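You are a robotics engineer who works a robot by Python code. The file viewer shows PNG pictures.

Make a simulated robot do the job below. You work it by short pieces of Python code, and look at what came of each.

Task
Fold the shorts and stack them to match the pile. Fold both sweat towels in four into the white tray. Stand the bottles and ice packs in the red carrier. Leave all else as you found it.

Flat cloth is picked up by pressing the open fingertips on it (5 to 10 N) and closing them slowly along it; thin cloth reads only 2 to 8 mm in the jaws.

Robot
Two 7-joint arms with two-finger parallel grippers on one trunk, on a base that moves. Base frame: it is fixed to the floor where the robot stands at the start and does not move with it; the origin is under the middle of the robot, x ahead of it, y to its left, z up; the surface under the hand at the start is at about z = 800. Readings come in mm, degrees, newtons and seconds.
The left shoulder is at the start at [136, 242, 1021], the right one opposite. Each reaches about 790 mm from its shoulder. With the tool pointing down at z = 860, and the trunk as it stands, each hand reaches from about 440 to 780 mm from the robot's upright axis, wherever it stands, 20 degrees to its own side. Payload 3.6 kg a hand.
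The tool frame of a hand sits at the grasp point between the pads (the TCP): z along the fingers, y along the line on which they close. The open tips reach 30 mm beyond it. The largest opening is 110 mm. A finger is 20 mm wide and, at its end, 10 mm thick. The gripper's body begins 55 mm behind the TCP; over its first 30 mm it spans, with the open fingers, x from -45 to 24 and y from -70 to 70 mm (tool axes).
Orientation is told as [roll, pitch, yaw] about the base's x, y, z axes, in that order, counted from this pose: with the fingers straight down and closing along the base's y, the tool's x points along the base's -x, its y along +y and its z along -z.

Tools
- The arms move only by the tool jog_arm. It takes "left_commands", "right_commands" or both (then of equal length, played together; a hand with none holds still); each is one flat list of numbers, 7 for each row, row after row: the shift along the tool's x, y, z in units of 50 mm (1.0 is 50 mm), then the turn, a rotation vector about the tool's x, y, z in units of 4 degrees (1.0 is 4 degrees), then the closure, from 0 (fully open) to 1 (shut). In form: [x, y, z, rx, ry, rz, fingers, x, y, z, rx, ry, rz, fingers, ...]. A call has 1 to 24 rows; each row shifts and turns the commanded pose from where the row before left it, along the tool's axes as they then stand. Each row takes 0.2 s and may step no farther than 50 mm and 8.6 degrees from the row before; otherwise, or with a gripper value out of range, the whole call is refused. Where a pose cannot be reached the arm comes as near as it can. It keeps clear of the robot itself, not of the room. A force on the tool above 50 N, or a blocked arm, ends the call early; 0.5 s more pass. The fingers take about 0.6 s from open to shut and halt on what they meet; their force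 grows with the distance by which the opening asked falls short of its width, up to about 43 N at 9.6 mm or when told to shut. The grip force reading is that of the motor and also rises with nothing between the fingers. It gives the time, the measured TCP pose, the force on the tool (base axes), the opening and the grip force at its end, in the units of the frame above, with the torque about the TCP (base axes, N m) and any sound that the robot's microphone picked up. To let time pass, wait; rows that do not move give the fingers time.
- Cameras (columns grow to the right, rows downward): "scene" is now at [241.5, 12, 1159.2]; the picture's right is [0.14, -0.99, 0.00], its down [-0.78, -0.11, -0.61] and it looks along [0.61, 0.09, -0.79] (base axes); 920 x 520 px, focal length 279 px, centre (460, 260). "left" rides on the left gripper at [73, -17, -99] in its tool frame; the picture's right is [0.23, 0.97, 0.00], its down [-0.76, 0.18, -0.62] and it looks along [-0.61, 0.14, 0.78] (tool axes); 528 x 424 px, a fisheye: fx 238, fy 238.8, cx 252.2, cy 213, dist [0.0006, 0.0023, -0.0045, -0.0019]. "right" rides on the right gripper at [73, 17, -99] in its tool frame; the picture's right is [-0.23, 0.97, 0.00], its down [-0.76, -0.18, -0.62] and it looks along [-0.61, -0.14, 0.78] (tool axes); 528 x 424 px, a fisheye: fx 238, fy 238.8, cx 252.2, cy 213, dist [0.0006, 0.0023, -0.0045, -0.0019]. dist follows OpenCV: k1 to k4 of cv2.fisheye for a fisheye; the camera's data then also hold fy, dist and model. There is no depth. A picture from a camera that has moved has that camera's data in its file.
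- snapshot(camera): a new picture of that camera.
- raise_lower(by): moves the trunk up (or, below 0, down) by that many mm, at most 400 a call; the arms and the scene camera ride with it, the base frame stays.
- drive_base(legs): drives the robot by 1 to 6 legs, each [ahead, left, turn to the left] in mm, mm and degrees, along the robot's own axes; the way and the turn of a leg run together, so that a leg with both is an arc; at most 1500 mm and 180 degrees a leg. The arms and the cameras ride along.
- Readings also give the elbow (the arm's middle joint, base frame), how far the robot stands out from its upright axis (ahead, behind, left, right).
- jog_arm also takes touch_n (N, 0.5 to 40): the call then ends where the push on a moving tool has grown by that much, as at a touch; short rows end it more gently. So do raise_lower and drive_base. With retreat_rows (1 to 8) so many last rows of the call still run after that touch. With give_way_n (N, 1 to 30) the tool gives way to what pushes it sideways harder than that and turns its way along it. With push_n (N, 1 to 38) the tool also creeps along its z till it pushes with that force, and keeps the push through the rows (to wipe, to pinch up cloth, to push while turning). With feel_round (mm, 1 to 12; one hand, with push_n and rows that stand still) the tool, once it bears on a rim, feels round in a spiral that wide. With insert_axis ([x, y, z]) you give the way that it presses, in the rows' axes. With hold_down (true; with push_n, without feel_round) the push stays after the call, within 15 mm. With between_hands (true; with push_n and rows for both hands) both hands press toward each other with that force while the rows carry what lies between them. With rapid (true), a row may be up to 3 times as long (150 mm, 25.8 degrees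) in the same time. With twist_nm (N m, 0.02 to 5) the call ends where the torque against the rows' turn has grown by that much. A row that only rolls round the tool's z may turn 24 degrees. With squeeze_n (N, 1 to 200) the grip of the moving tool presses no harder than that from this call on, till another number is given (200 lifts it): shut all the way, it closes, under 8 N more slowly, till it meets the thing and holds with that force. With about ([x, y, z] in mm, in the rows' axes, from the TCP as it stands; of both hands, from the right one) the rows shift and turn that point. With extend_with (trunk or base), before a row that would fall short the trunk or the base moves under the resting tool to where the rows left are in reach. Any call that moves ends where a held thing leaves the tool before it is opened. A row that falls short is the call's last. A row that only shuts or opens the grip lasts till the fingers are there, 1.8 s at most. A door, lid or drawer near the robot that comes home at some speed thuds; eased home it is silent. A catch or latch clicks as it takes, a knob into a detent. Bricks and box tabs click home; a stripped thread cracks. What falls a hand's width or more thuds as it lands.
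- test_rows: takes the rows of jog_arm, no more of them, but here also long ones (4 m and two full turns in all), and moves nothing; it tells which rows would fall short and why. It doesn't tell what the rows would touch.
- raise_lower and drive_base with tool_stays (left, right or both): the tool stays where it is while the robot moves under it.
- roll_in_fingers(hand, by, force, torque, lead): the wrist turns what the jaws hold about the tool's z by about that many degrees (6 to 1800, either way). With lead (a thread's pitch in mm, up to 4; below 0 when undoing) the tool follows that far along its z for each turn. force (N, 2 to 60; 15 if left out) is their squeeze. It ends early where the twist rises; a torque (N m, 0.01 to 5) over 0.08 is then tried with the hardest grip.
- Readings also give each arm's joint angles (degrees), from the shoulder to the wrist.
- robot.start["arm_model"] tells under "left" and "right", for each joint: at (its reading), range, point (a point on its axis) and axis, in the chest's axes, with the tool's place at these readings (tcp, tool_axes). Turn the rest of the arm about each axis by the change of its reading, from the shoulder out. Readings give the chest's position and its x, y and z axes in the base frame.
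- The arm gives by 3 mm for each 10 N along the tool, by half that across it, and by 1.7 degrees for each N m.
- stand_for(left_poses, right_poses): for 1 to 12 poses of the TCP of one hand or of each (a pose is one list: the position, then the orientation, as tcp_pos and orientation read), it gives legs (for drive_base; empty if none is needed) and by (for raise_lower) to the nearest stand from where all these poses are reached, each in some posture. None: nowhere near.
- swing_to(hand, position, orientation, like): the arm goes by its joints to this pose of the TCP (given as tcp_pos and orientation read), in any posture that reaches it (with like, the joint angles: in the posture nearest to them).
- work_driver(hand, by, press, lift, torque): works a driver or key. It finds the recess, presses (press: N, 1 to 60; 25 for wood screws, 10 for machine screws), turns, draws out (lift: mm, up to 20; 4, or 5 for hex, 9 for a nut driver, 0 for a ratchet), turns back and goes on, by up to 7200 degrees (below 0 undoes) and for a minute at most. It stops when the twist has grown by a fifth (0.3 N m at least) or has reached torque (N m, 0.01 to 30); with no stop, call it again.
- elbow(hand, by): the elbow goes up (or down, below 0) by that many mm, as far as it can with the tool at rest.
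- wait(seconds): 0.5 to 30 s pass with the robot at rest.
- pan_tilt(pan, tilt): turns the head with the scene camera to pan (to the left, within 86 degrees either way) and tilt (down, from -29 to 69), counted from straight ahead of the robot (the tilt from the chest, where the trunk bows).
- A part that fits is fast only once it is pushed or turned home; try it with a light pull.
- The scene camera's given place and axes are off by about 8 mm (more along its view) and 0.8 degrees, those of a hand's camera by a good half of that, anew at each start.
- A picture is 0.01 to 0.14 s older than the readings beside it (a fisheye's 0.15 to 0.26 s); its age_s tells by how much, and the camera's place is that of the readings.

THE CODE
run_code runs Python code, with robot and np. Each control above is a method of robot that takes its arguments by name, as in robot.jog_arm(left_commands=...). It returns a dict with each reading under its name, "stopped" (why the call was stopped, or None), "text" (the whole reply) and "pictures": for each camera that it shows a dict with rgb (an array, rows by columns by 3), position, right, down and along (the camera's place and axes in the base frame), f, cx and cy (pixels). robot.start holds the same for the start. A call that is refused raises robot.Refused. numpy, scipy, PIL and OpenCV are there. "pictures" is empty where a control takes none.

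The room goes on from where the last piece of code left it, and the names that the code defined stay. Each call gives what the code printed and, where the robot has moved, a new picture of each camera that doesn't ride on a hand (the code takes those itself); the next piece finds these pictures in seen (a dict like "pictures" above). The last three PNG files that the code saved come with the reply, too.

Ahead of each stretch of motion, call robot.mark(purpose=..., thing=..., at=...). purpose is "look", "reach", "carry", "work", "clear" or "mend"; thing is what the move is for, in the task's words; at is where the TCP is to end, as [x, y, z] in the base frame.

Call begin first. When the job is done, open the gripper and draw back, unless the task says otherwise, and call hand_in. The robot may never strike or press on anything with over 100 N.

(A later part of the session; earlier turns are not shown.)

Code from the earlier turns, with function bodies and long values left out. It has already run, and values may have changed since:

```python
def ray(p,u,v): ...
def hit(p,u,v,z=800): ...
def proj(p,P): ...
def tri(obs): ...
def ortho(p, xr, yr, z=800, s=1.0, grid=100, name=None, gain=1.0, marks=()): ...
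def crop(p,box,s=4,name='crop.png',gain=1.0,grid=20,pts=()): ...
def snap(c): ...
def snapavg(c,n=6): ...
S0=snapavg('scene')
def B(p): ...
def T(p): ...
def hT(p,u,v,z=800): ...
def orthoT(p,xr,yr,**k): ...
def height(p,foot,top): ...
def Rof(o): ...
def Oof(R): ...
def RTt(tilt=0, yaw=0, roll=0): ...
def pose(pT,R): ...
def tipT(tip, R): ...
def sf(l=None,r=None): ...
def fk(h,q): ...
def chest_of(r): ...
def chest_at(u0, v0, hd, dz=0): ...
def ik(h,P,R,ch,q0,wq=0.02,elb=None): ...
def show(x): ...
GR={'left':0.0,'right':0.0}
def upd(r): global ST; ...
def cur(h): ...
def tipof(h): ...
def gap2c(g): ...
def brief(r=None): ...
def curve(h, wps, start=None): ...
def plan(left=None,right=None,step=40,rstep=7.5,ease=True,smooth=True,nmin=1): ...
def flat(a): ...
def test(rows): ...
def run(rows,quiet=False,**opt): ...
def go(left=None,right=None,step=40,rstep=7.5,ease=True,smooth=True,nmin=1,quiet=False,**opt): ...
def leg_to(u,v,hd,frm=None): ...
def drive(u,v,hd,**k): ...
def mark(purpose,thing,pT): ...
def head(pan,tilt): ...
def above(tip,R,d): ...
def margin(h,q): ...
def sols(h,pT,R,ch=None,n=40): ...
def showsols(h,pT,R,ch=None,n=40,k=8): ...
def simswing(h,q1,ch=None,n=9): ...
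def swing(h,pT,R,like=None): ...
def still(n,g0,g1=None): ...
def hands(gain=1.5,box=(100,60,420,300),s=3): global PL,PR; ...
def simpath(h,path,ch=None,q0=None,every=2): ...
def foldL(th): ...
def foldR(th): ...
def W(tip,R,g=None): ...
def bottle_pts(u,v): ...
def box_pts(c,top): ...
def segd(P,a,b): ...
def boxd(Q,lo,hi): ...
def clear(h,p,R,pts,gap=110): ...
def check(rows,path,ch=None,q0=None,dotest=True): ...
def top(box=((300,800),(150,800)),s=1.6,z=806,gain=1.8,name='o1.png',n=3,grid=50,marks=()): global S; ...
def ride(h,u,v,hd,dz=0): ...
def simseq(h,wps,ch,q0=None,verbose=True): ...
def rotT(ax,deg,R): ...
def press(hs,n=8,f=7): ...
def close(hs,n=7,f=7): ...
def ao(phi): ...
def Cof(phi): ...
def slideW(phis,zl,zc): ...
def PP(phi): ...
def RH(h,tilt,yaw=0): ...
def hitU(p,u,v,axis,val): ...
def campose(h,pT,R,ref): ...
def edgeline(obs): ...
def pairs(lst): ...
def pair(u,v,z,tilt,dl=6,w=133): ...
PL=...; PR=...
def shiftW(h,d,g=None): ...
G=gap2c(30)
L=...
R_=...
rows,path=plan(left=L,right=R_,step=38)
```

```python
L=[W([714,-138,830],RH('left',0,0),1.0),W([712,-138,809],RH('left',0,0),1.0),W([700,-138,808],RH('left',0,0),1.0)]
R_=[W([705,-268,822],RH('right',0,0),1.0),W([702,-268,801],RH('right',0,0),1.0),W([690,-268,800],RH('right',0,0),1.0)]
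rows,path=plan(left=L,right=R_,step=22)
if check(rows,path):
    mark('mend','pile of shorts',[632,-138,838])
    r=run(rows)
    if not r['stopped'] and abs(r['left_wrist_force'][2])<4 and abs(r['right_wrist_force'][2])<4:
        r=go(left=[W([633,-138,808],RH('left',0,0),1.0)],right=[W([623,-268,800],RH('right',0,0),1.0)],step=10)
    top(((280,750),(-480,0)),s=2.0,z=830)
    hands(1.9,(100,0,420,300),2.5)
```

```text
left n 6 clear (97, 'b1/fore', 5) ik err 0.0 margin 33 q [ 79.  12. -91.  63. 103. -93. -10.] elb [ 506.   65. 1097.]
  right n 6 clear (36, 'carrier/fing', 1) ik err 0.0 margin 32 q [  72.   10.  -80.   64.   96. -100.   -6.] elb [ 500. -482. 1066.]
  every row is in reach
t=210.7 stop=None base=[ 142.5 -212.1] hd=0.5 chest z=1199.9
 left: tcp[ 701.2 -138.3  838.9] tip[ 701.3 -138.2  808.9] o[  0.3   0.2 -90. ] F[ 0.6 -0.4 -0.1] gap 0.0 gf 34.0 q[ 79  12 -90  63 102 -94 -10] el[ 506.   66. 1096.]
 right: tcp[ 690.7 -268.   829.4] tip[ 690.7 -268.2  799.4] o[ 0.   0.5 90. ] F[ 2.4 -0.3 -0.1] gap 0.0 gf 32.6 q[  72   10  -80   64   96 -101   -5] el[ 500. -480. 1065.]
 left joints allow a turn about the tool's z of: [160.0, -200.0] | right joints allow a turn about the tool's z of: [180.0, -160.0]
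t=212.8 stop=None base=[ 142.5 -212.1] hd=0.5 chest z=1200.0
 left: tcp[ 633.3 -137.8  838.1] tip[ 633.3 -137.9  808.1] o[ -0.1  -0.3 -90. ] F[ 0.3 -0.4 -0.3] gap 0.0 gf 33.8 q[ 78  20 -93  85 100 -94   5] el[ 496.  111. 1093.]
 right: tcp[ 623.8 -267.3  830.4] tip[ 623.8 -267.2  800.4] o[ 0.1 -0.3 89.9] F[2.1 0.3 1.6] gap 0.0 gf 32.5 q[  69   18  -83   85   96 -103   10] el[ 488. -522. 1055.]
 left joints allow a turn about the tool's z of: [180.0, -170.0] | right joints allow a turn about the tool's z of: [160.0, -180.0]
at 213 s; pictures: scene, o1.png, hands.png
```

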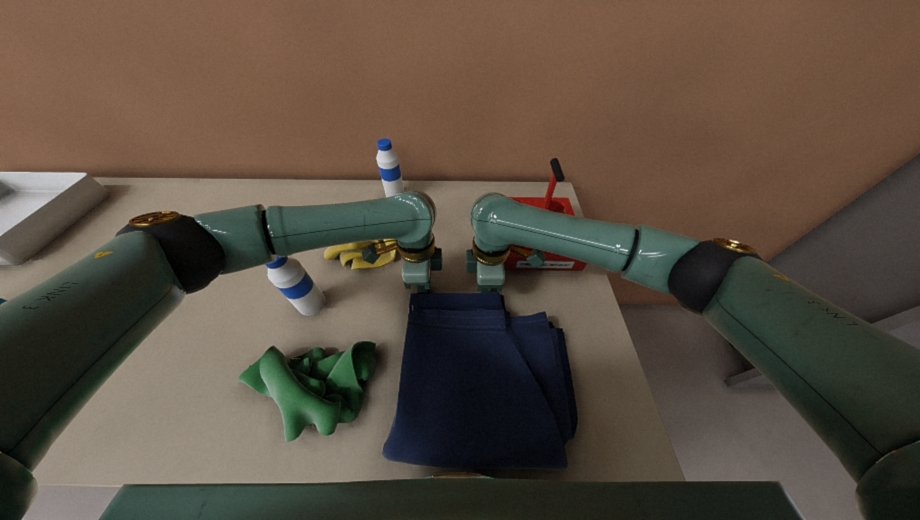

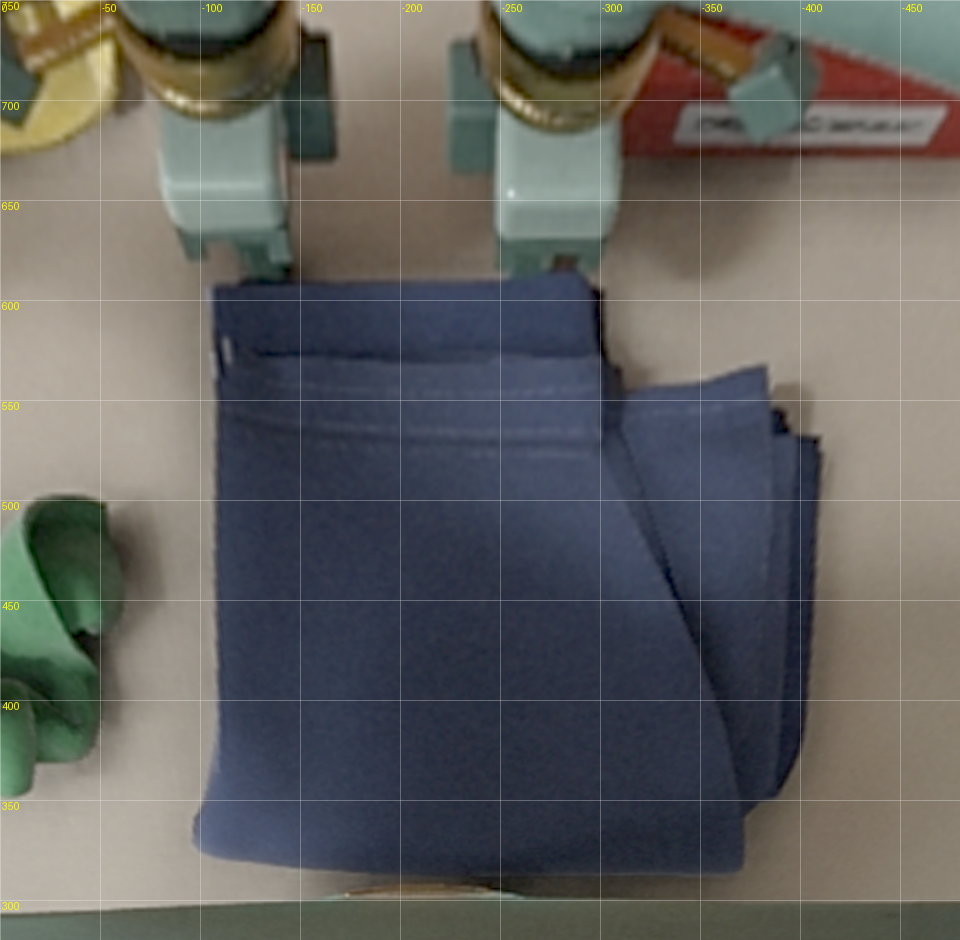

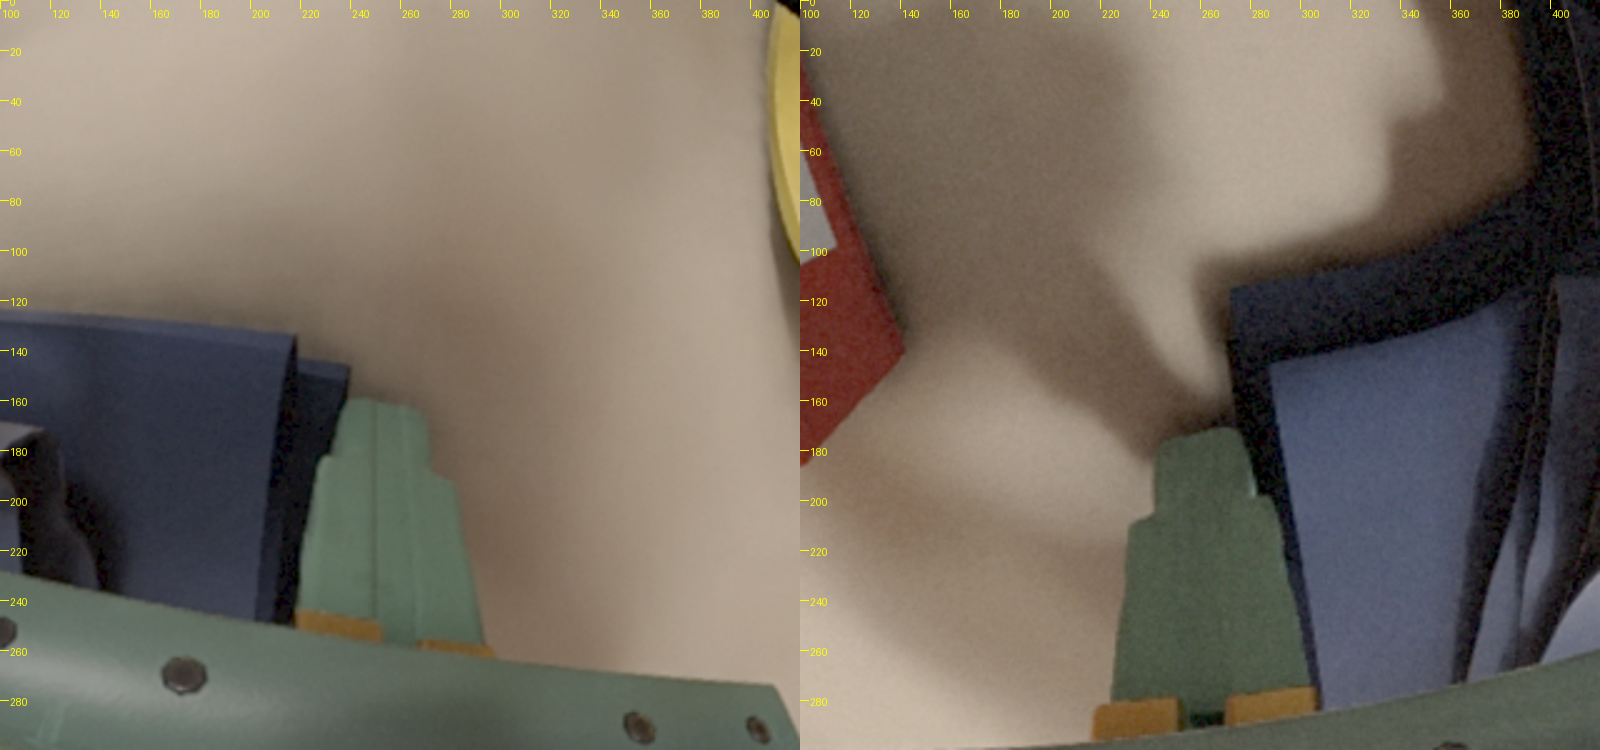

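```python
L=[W([640,-139,835],RH('left',0,0),1.0),W([625,-142,876],RH('left',0,0),1.0),W([560,-150,882],RH('left',0,0),1.0),W([543,-152,868],RH('left',0,0),1.0),W([542,-152,848],RH('left',0,0),1.0)]
R_=[W([631,-268,827],RH('right',0,0),1.0),W([616,-269,868],RH('right',0,0),1.0),W([550,-272,874],RH('right',0,0),1.0),W([533,-273,860],RH('right',0,0),1.0),W([532,-273,840],RH('right',0,0),1.0)]
rows,path=plan(left=L,right=R_,step=26)
if check(rows,path):
    mark('mend','shorts',[542,-152,874])
    r=run(rows)
    r=press(['left','right'],n=6,f=4)
    hands(1.9,(100,60,420,300),2.5)
```

```text
left n 8 clear (94, 'b1/fore', 0) ik err 0.0 margin 34 q [ 83.  24. -98. 109. 103. -98.  27.] elb [ 498.  129. 1119.]
  right n 8 clear (55, 'carrier/body', 0) ik err 0.0 margin 32 q [  73.   25.  -89.  111.  101. -109.   31.] elb [ 487. -559. 1075.]
  every row is in reach
t=215.5 stop=None base=[ 142.5 -212.1] hd=0.5 chest z=1200.2
 left: tcp[ 542.9 -152.1  877.9] tip[ 542.9 -152.   847.9] o[ -0.1   0.2 -89.9] F[ 0.1 -0.2  0.2] gap 0.0 gf 33.6 q[ 83  24 -98 108 103 -98  26] el[ 498.  128. 1119.]
 right: tcp[ 530.7 -272.8  870.4] tip[ 530.7 -272.9  840.4] o[ 0.   0.2 90. ] F[-0.1 -0.2  1.5] gap 0.0 gf 32.2 q[  73   25  -88  111  101 -110   32] el[ 485. -558. 1074.]
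 left joints allow a turn about the tool's z of: [200.0, -150.0] | right joints allow a turn about the tool's z of: [140.0, -210.0]
t=217.1 stop=None base=[ 142.5 -212.1] hd=0.5 chest z=1200.3
 left: tcp[ 542.1 -152.4  872.9] tip[ 542.  -152.3  842.9] o[ -0.2   0.2 -90. ] F[-0.5 -0.2  3.1] gap 0.0 gf 33.5 q[ 83  24 -98 108 102 -98  26] el[ 497.  128. 1116.]
 right: tcp[ 530.7 -272.8  868.6] tip[ 530.7 -272.9  838.6] o[ 0.   0.2 90. ] F[-0.2 -0.1  3.6] gap 0.0 gf 31.7 q[  72   25  -88  111  100 -109   32] el[ 485. -558. 1073.]
 left joints allow a turn about the tool's z of: [200.0, -150.0] | right joints allow a turn about the tool's z of: [140.0, -210.0]
at 217 s; pictures: scene, hands.png
```

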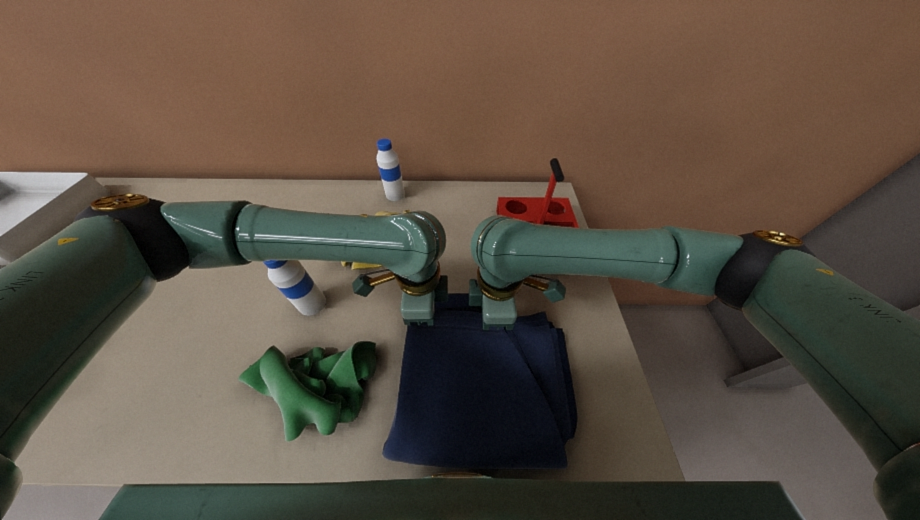

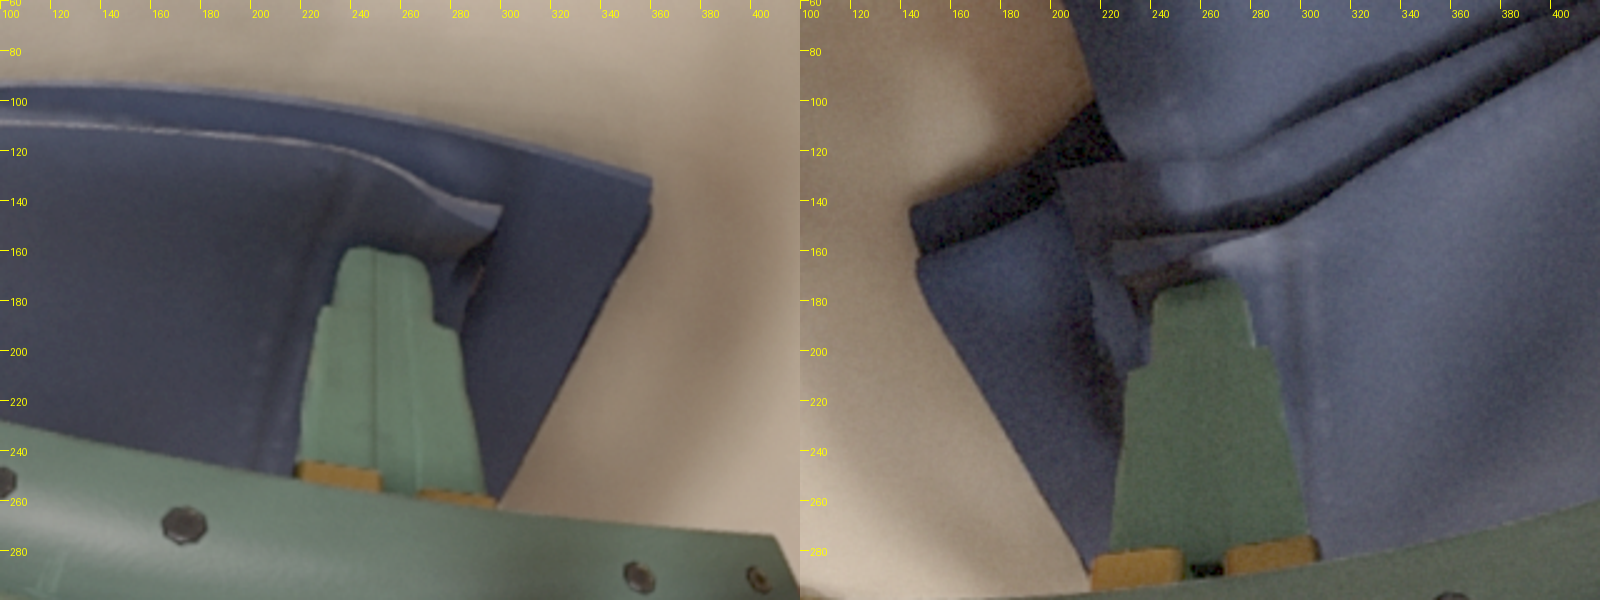

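```python
rows,path=plan(left=[shiftW('left',[46,6,0])],right=[shiftW('right',[46,6,0])],step=7)
mark('mend','shorts',[588,-146,873])
r=run(rows,push_n=4)
top(((280,750),(-480,0)),s=2.0,z=835)
hands(1.9,(100,60,420,300),2.5)
```

```text
t=219.2 stop=None base=[ 142.5 -212.1] hd=0.5 chest z=1200.2
 left: tcp[ 588.7 -146.7  866.2] tip[ 588.6 -146.6  836.2] o[ -0.1   0.2 -90. ] F[ 0.  -0.2 -0.1] gap 0.0 gf 33.7 q[ 82  22 -96  98 103 -97  16] el[ 498.  122. 1112.]
 right: tcp[ 577.  -267.   864.5] tip[ 577.  -267.1  834.5] o[ 0.1  0.2 90. ] F[-0.3 -0.2  0.4] gap 0.0 gf 32.6 q[  73   22  -86  100  101 -108   22] el[ 491. -542. 1073.]
 left joints allow a turn about the tool's z of: [190.0, -160.0] | right joints allow a turn about the tool's z of: [150.0, -200.0]
at 219 s; pictures: scene, o1.png, hands.png
```

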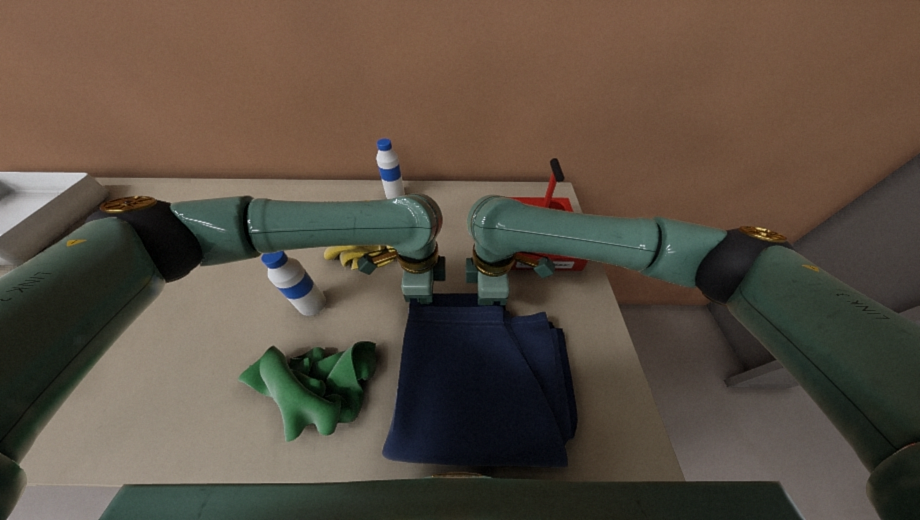

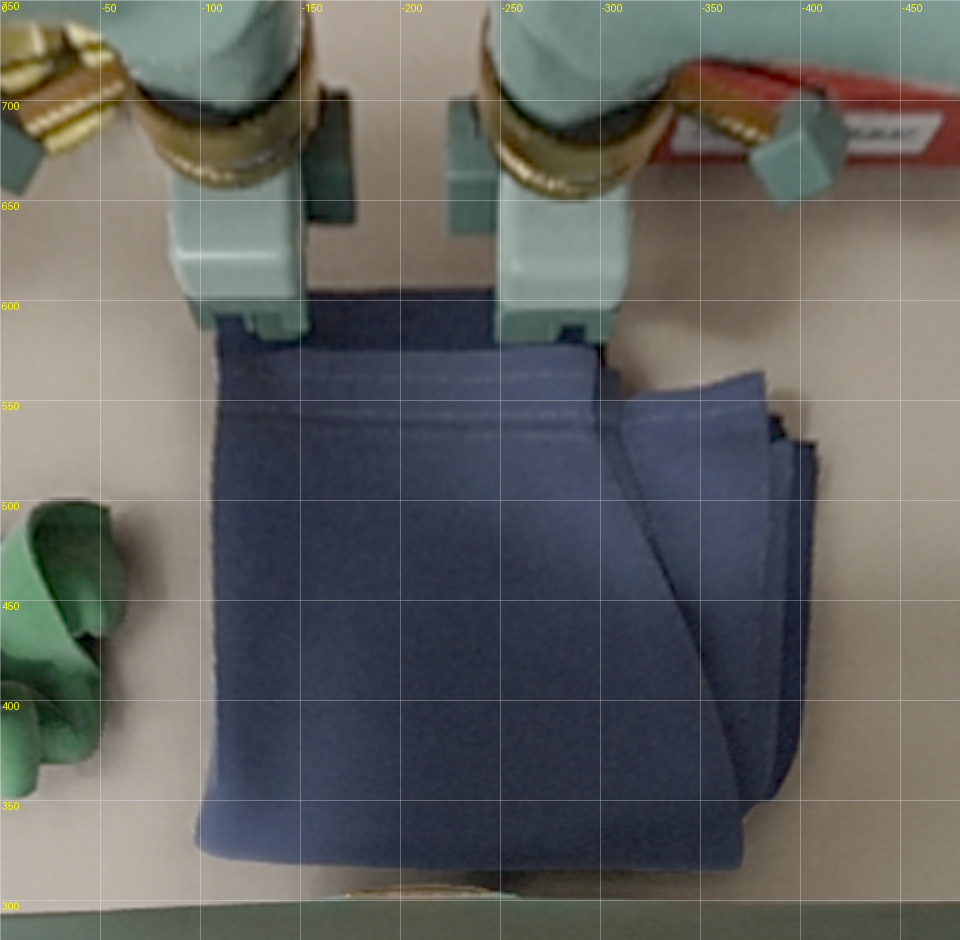

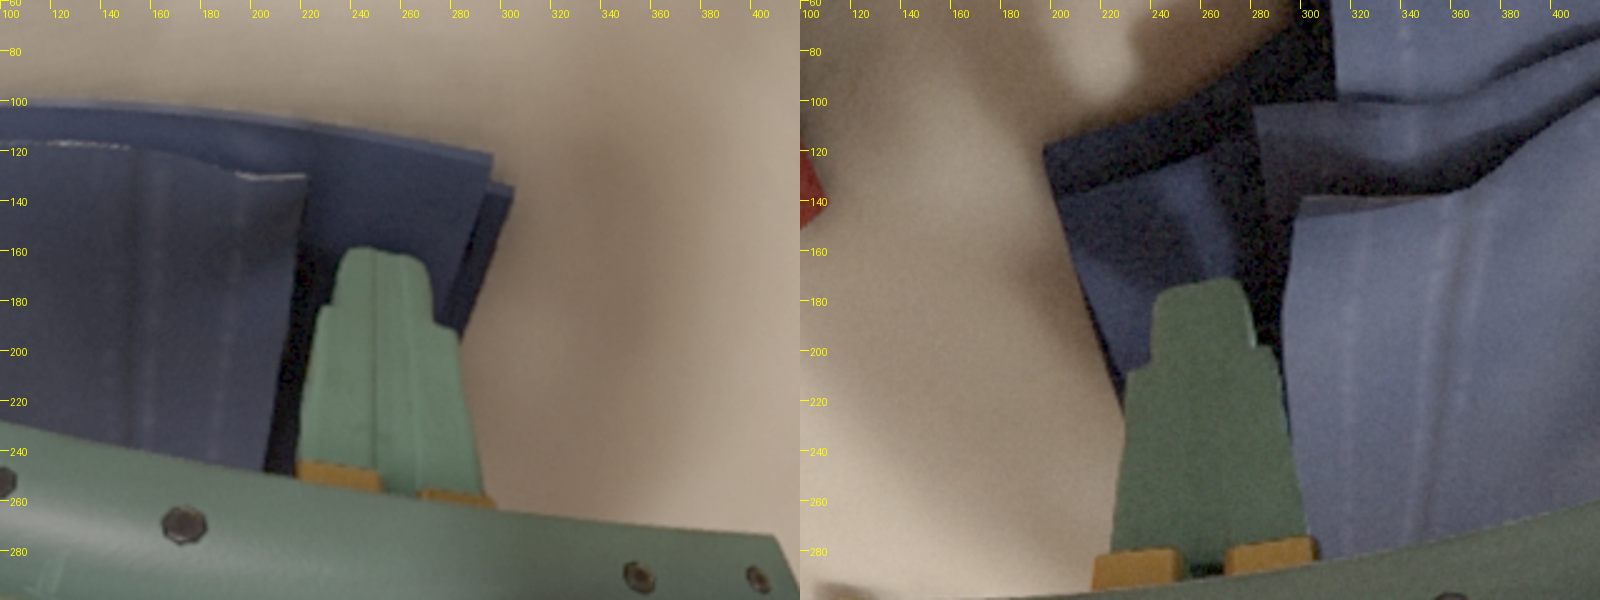

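```python
G=gap2c(30)
L=[W([590,-147,868],RH('left',0,0),0.95),W([545,-150,882],RH('left',0,0),G),W([485,-152,876],RH('left',0,0),G),W([478,-152,848],RH('left',0,0),G)]
R_=[W([579,-268,862],RH('right',0,0),0.95),W([538,-280,875],RH('right',0,0),G),W([477,-295,869],RH('right',0,0),G),W([470,-295,841],RH('right',0,0),G)]
rows,path=plan(left=L,right=R_,step=26)
if check(rows,path):
    mark('mend','shorts',[478,-152,874])
    r=run(rows)
    r=press(['left','right'],n=6,f=5)
    rows,path=plan(left=[shiftW('left',[42,0,0])],right=[shiftW('right',[42,0,0])],step=6)
    mark('mend','shorts',[520,-152,874])
    r=run(rows,push_n=5)
    top(((280,750),(-480,0)),s=2.0,z=835)
    hands(1.9,(100,60,420,300),2.5)
```

```text
left n 8 clear (115, 'b1/fore', 0) ik err 0.0 margin 22 q [  83.   24. -102.  121.   99.  -98.   39.] elb [ 496.  132. 1119.]
  right n 8 clear (100, 'carrier/body', 0) ik err 0.0 margin 18 q [  72.   30.  -93.  125.   98. -110.   41.] elb [ 474. -584. 1073.]
  every row is in reach
t=221.3 stop=None base=[ 142.5 -212.1] hd=0.5 chest z=1200.1
 left: tcp[ 477.6 -151.5  877.6] tip[ 477.7 -151.5  847.6] o[  0.1   0.  -90. ] F[ 0.6 -0.4  0.5] gap 30.1 gf 0.0 q[  84   24 -103  121   99  -98   40] el[ 497.  132. 1121.]
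 right: tcp[ 469.9 -294.6  870.3] tip[ 470.  -294.6  840.3] o[-0.1  0.  89.9] F[-0.2  0.4  1.6] gap 29.8 gf 0.0 q[  72   30  -93  125   98 -110   42] el[ 475. -584. 1073.]
 left joints allow a turn about the tool's z of: [210.0, -130.0] | right joints allow a turn about the tool's z of: [130.0, -220.0]
t=222.8 stop=None base=[ 142.5 -212.1] hd=0.5 chest z=1200.1
 left: tcp[ 477.7 -151.6  873.9] tip[ 477.7 -151.6  843.9] o[  0.1   0.  -90. ] F[ 0.8 -0.2  3.7] gap 29.8 gf 0.2 q[  83   24 -103  121   98  -98   39] el[ 496.  132. 1118.]
 right: tcp[ 469.9 -294.7  868.8] tip[ 470.  -294.6  838.8] o[-0.1 -0.1 89.9] F[ 1.  -0.   4.3] gap 29.8 gf 0.0 q[  72   30  -93  125   98 -110   41] el[ 474. -585. 1071.]
 left joints allow a turn about the tool's z of: [210.0, -130.0] | right joints allow a turn about the tool's z of: [130.0, -230.0]
t=225.0 stop=None base=[ 142.5 -212.1] hd=0.5 chest z=1200.2
 left: tcp[ 517.6 -151.5  873.3] tip[ 517.5 -151.5  843.3] o[ -0.2   0.  -90.1] F[-2.4 -0.4  3.6] gap 30.1 gf 0.5 q[  84   24 -100  113  101  -96   30] el[ 497.  131. 1120.]
 right: tcp[ 509.3 -294.4  868. ] tip[ 509.1 -294.4  838. ] o[ 0.3 -0.1 89.9] F[-2.6 -0.2  4.3] gap 29.8 gf 0.3 q[  72   30  -90  117  100 -108   33] el[ 476. -582. 1075.]
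 left joints allow a turn about the tool's z of: [210.0, -140.0] | right joints allow a turn about the tool's z of: [140.0, -210.0]
at 226 s; pictures: scene, o1.png, hands.png
```

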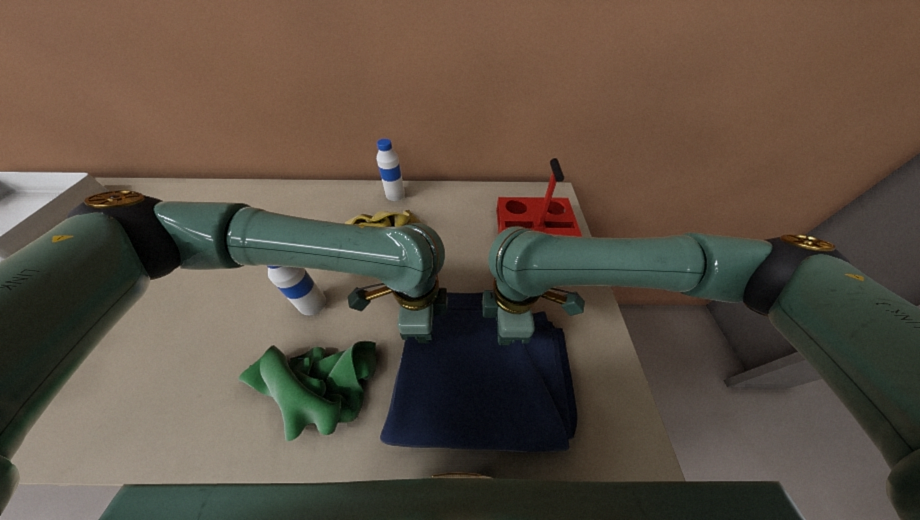

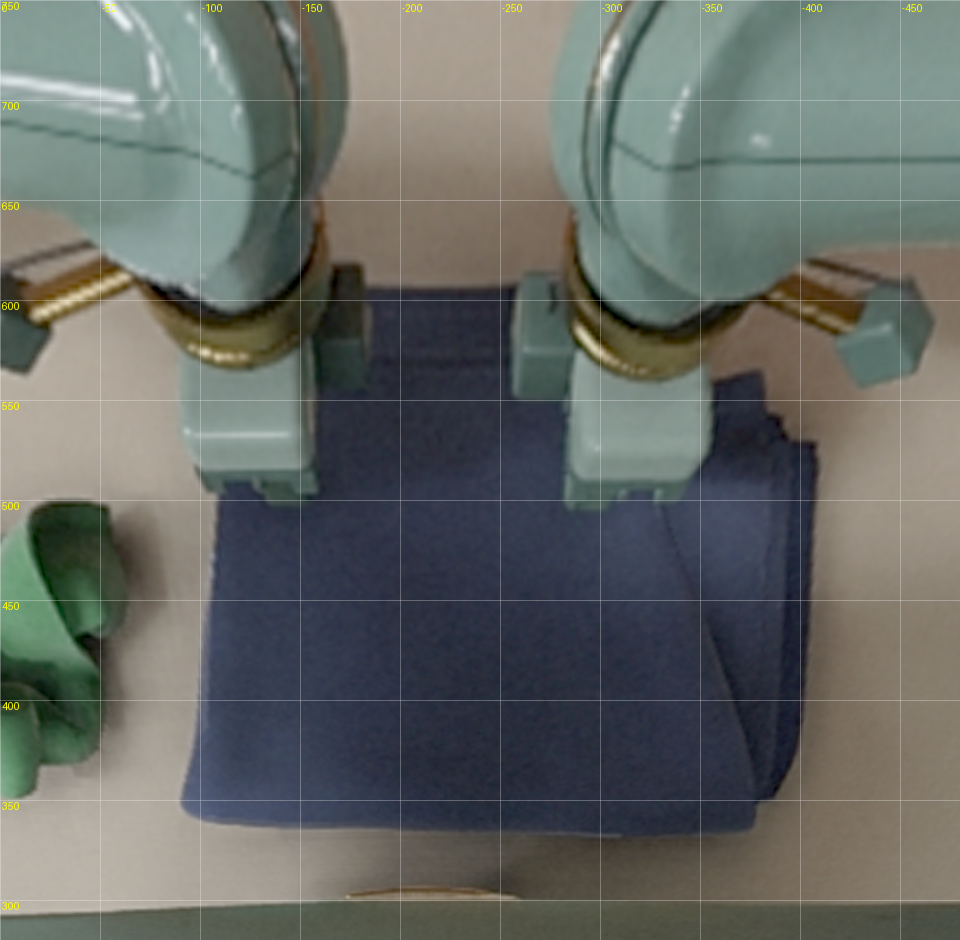

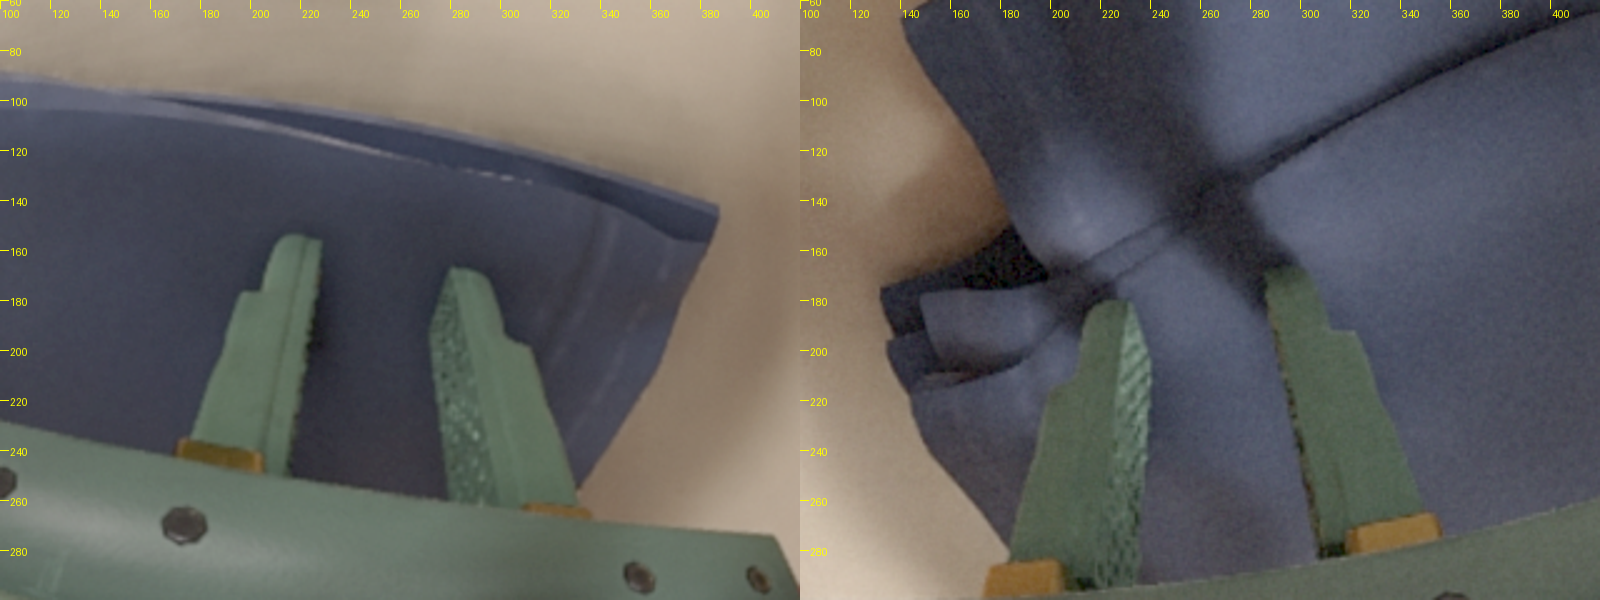

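```python
rows,path=plan(left=[shiftW('left',[9,-2,0])],right=[shiftW('right',[9,-2,0])],step=4)
mark('mend','shorts',[527,-153,873])
r=run(rows,push_n=5,quiet=True)
G=gap2c(36)
L=[W([527,-153,880],RH('left',0,0),gap2c(30)),W([520,-130,985],RH('left',5,0),G)]
R_=[W([518,-296,875],RH('right',0,0),gap2c(30)),W([510,-380,985],RH('right',5,0),G)]
rows,path=plan(left=L,right=R_,step=40)
if check(rows,path):
    mark('clear','shorts',[517,-130,1015])
    r=run(rows)
    top(((280,750),(-480,0)),s=2.0,z=835)
    hands(1.6,(0,0,528,300),1.7)
```

```text
left n 6 clear (130, 'b1/fore', 0) ik err 0.0 margin 19 q [ 104.   29.  -95.  125.  121. -103.   37.] elb [ 494.  158. 1226.]
  right n 6 clear (142, 'carrier/body', 0) ik err 0.0 margin 9 q [  93.   48.  -84.  135.  123. -115.   35.] elb [ 448. -666. 1183.]
  every row is in reach
t=228.9 stop=None base=[ 142.5 -212.1] hd=0.5 chest z=1200.2
 left: tcp[ 518.8 -129.6 1012.7] tip[ 521.5 -129.7  982.8] o[  5.3  -0.2 -90. ] F[ 0.3 -0.3 -0.2] gap 36.0 gf 0.0 q[ 104   30  -96  125  120 -103   37] el[ 495.  159. 1226.]
 right: tcp[ 508.4 -380.4 1013.5] tip[ 511.2 -380.3  983.6] o[-5.3 -0.1 90. ] F[-0.5  0.2 -0.1] gap 35.6 gf 0.0 q[  93   48  -83  135  123 -115   35] el[ 449. -666. 1181.]
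 left joints allow a turn about the tool's z of: [240.0, -180.0] | right joints allow a turn about the tool's z of: [150.0, -240.0]
at 229 s; pictures: scene, o1.png, hands.png
```

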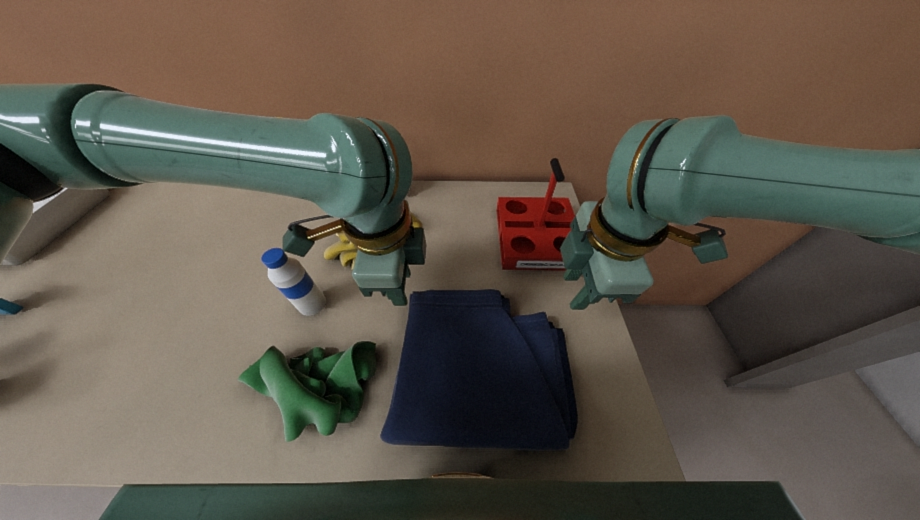

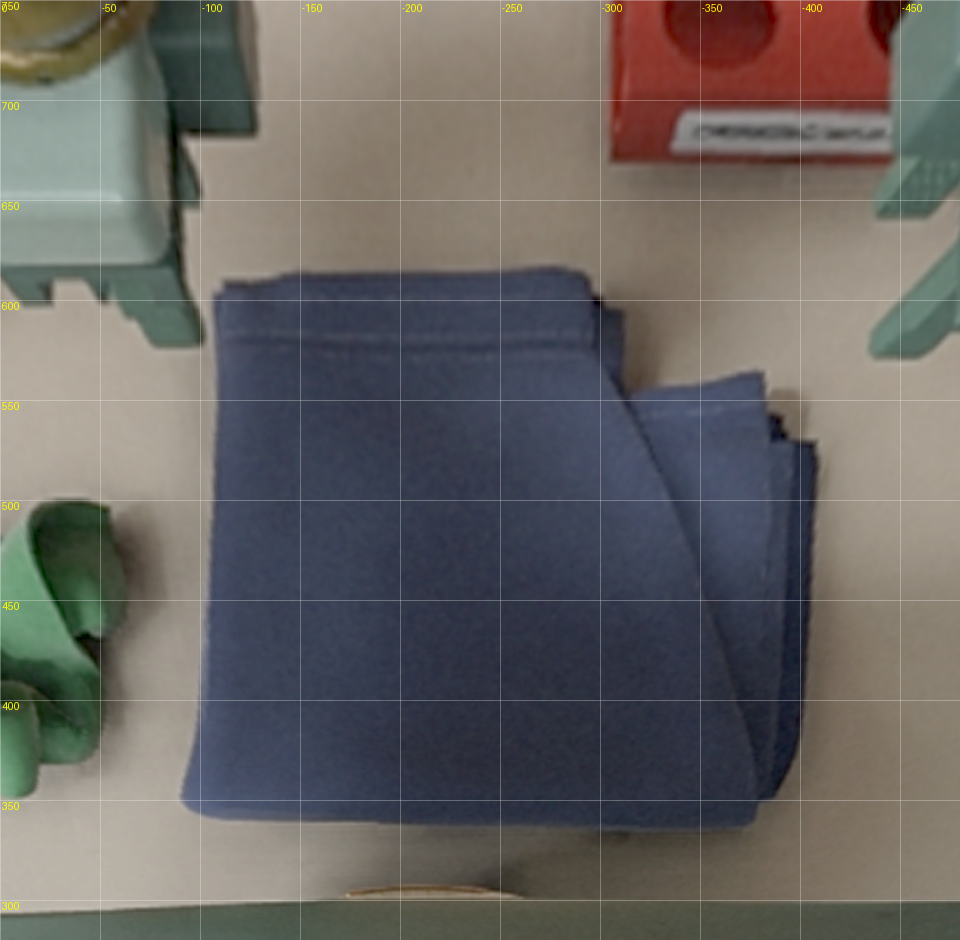

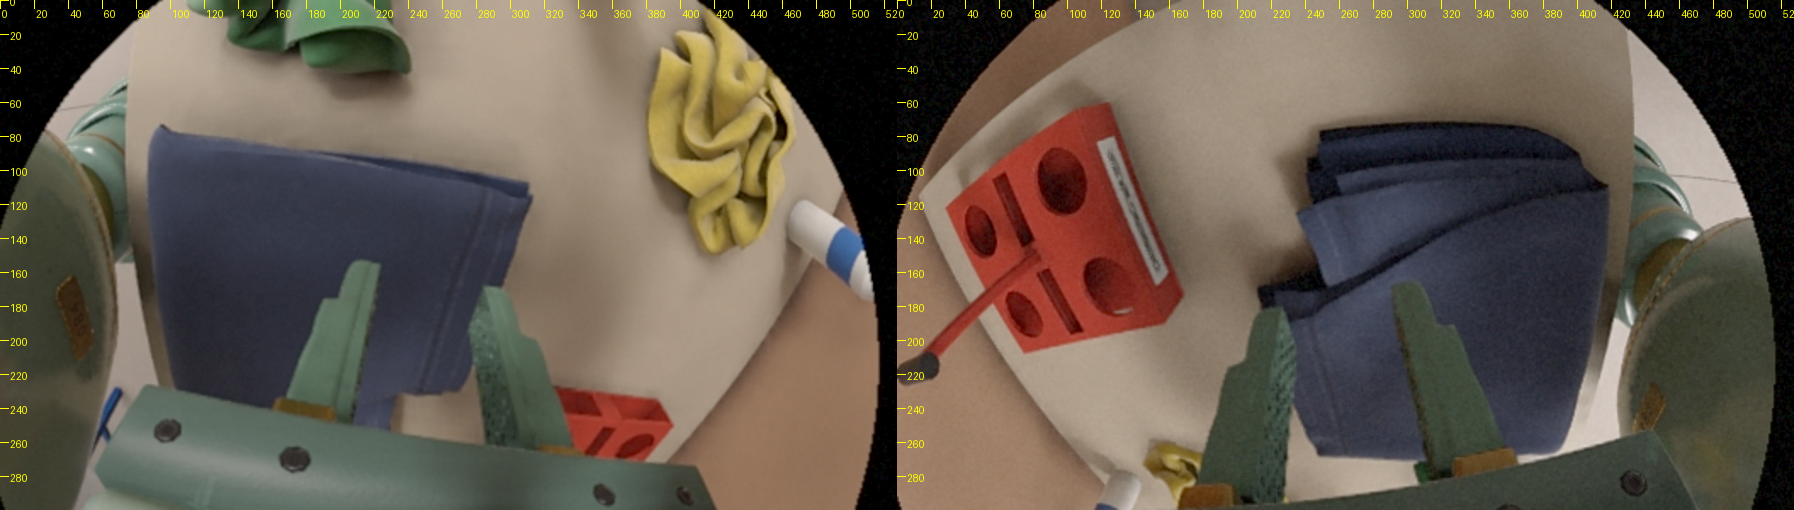

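```python
S=snapavg('scene',6);S8=S
crop(S,(225,325,395,455),s=7,name='c1.png',gain=1.9)
orthoT(S0,(300,580),(-90,230),s=3.5,z=825,gain=1.8,name='o1.png',grid=50)
orthoT(S0,(640,960),(-160,180),s=3,z=825,gain=1.6,name='o2.png',grid=50)
print(T(S0['position']),T(S['position']))
```

```text
[ 231.4   70.1 1159.2] [ 301.1 -213.2 1339.1]
at 229 s; pictures: c1.png, o1.png, o2.png
```

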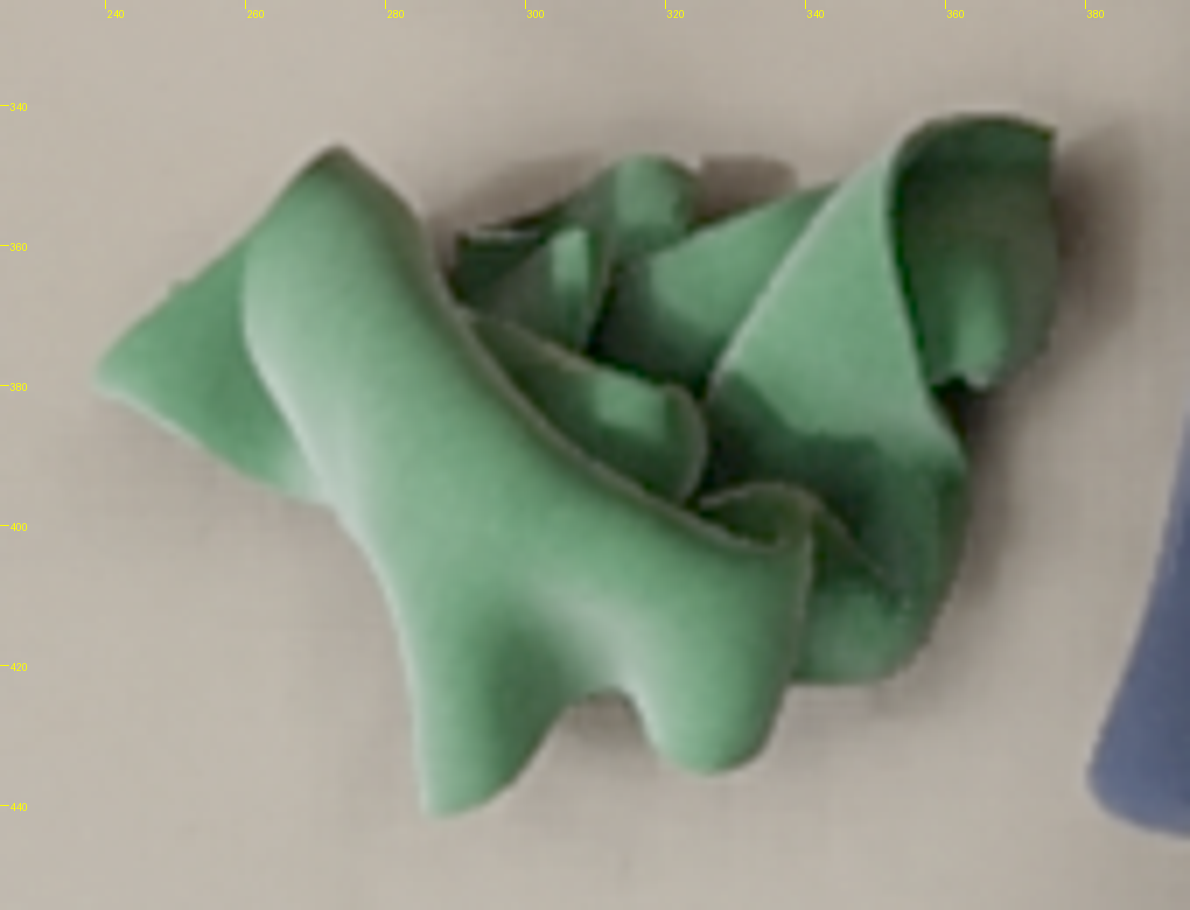

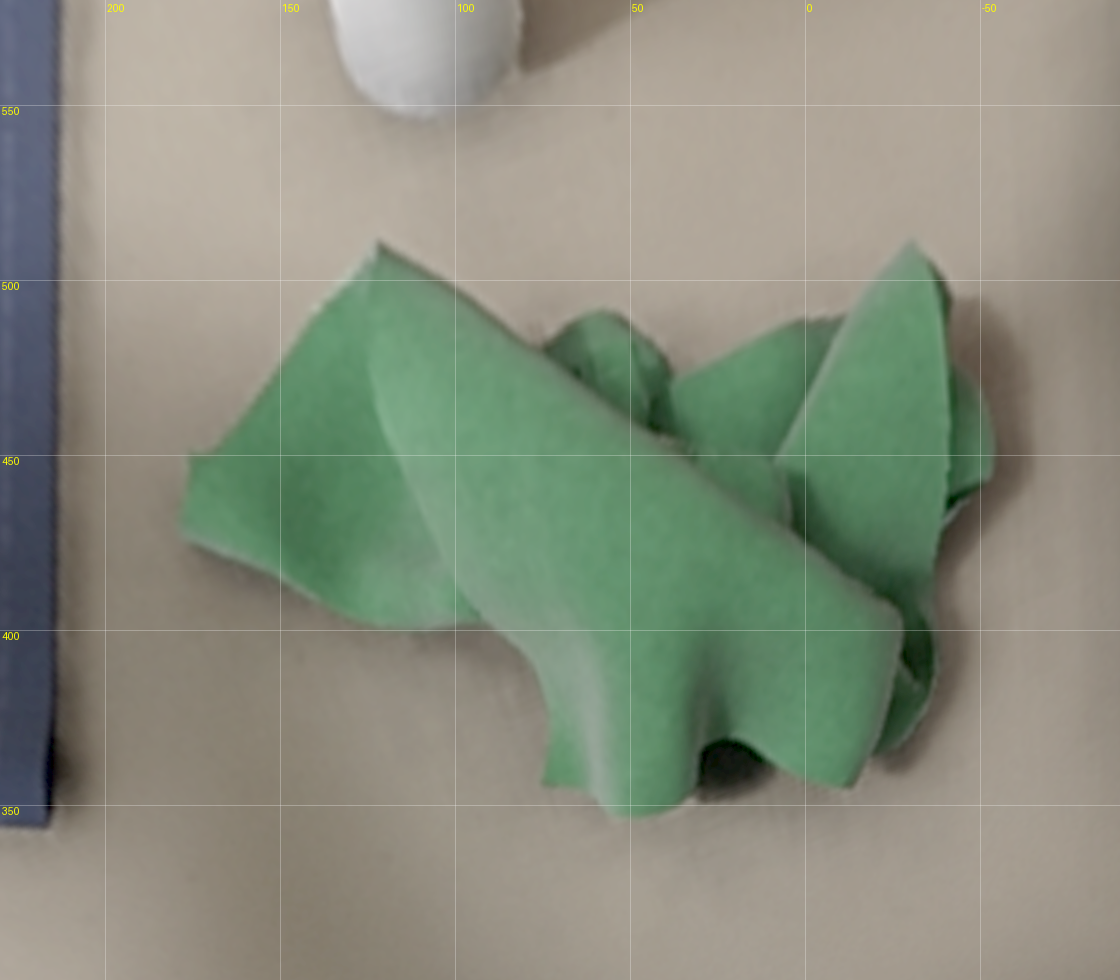

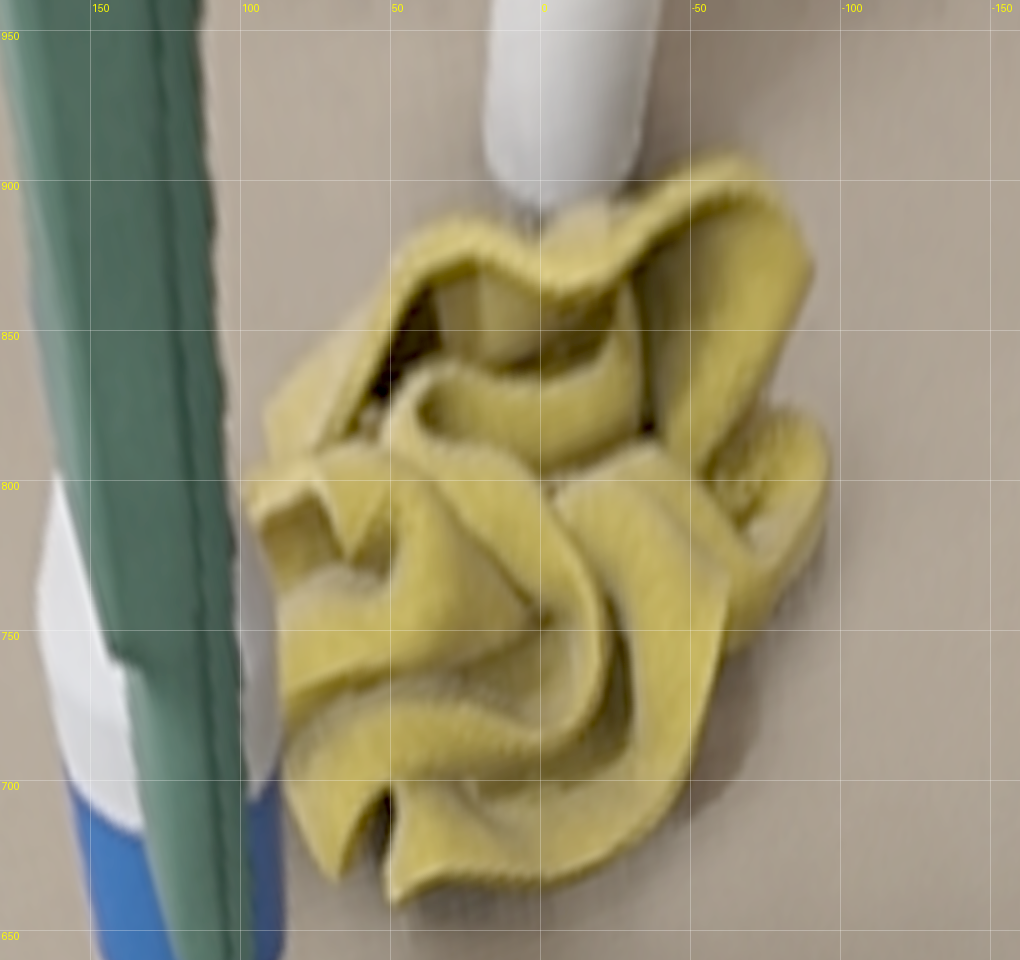

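```python
p,_=ride('right',105,130,0)
mark('reach','green sweat towel',p)
drive(105,130,0)
S=snapavg('scene',5);PL=snapavg('left',4);PR=snapavg('right',4)
crop(PR,(120,20,440,280),s=3.6,name='c1.png',gain=1.9)
crop(PL,(100,60,420,300),s=3.6,name='c2.png',gain=1.5)
crop(S,(400,280,640,460),s=5,name='c3.png',gain=1.9)
```

```text
t=231.8 stop=None base=[109.3 127.5] hd=0.4 chest z=1200.5
 left: tcp[ 479.   216.1 1013.2] tip[481.7 215.9 983.3] o[  5.3  -0.3 -90. ] F[ 0.2 -0.4 -0.1] gap 36.0 gf 0.1 q[ 104   30  -96  125  120 -103   37] el[ 455.  505. 1227.]
 right: tcp[ 468.7  -34.1 1013.7] tip[471.4 -34.1 983.8] o[-5.3 -0.1 89.9] F[-0.3 -0.1  0.3] gap 35.6 gf 0.1 q[  93   48  -83  135  123 -115   35] el[ 409. -321. 1181.]
at 232 s; pictures: scene, c1.png, c2.png, c3.png
```

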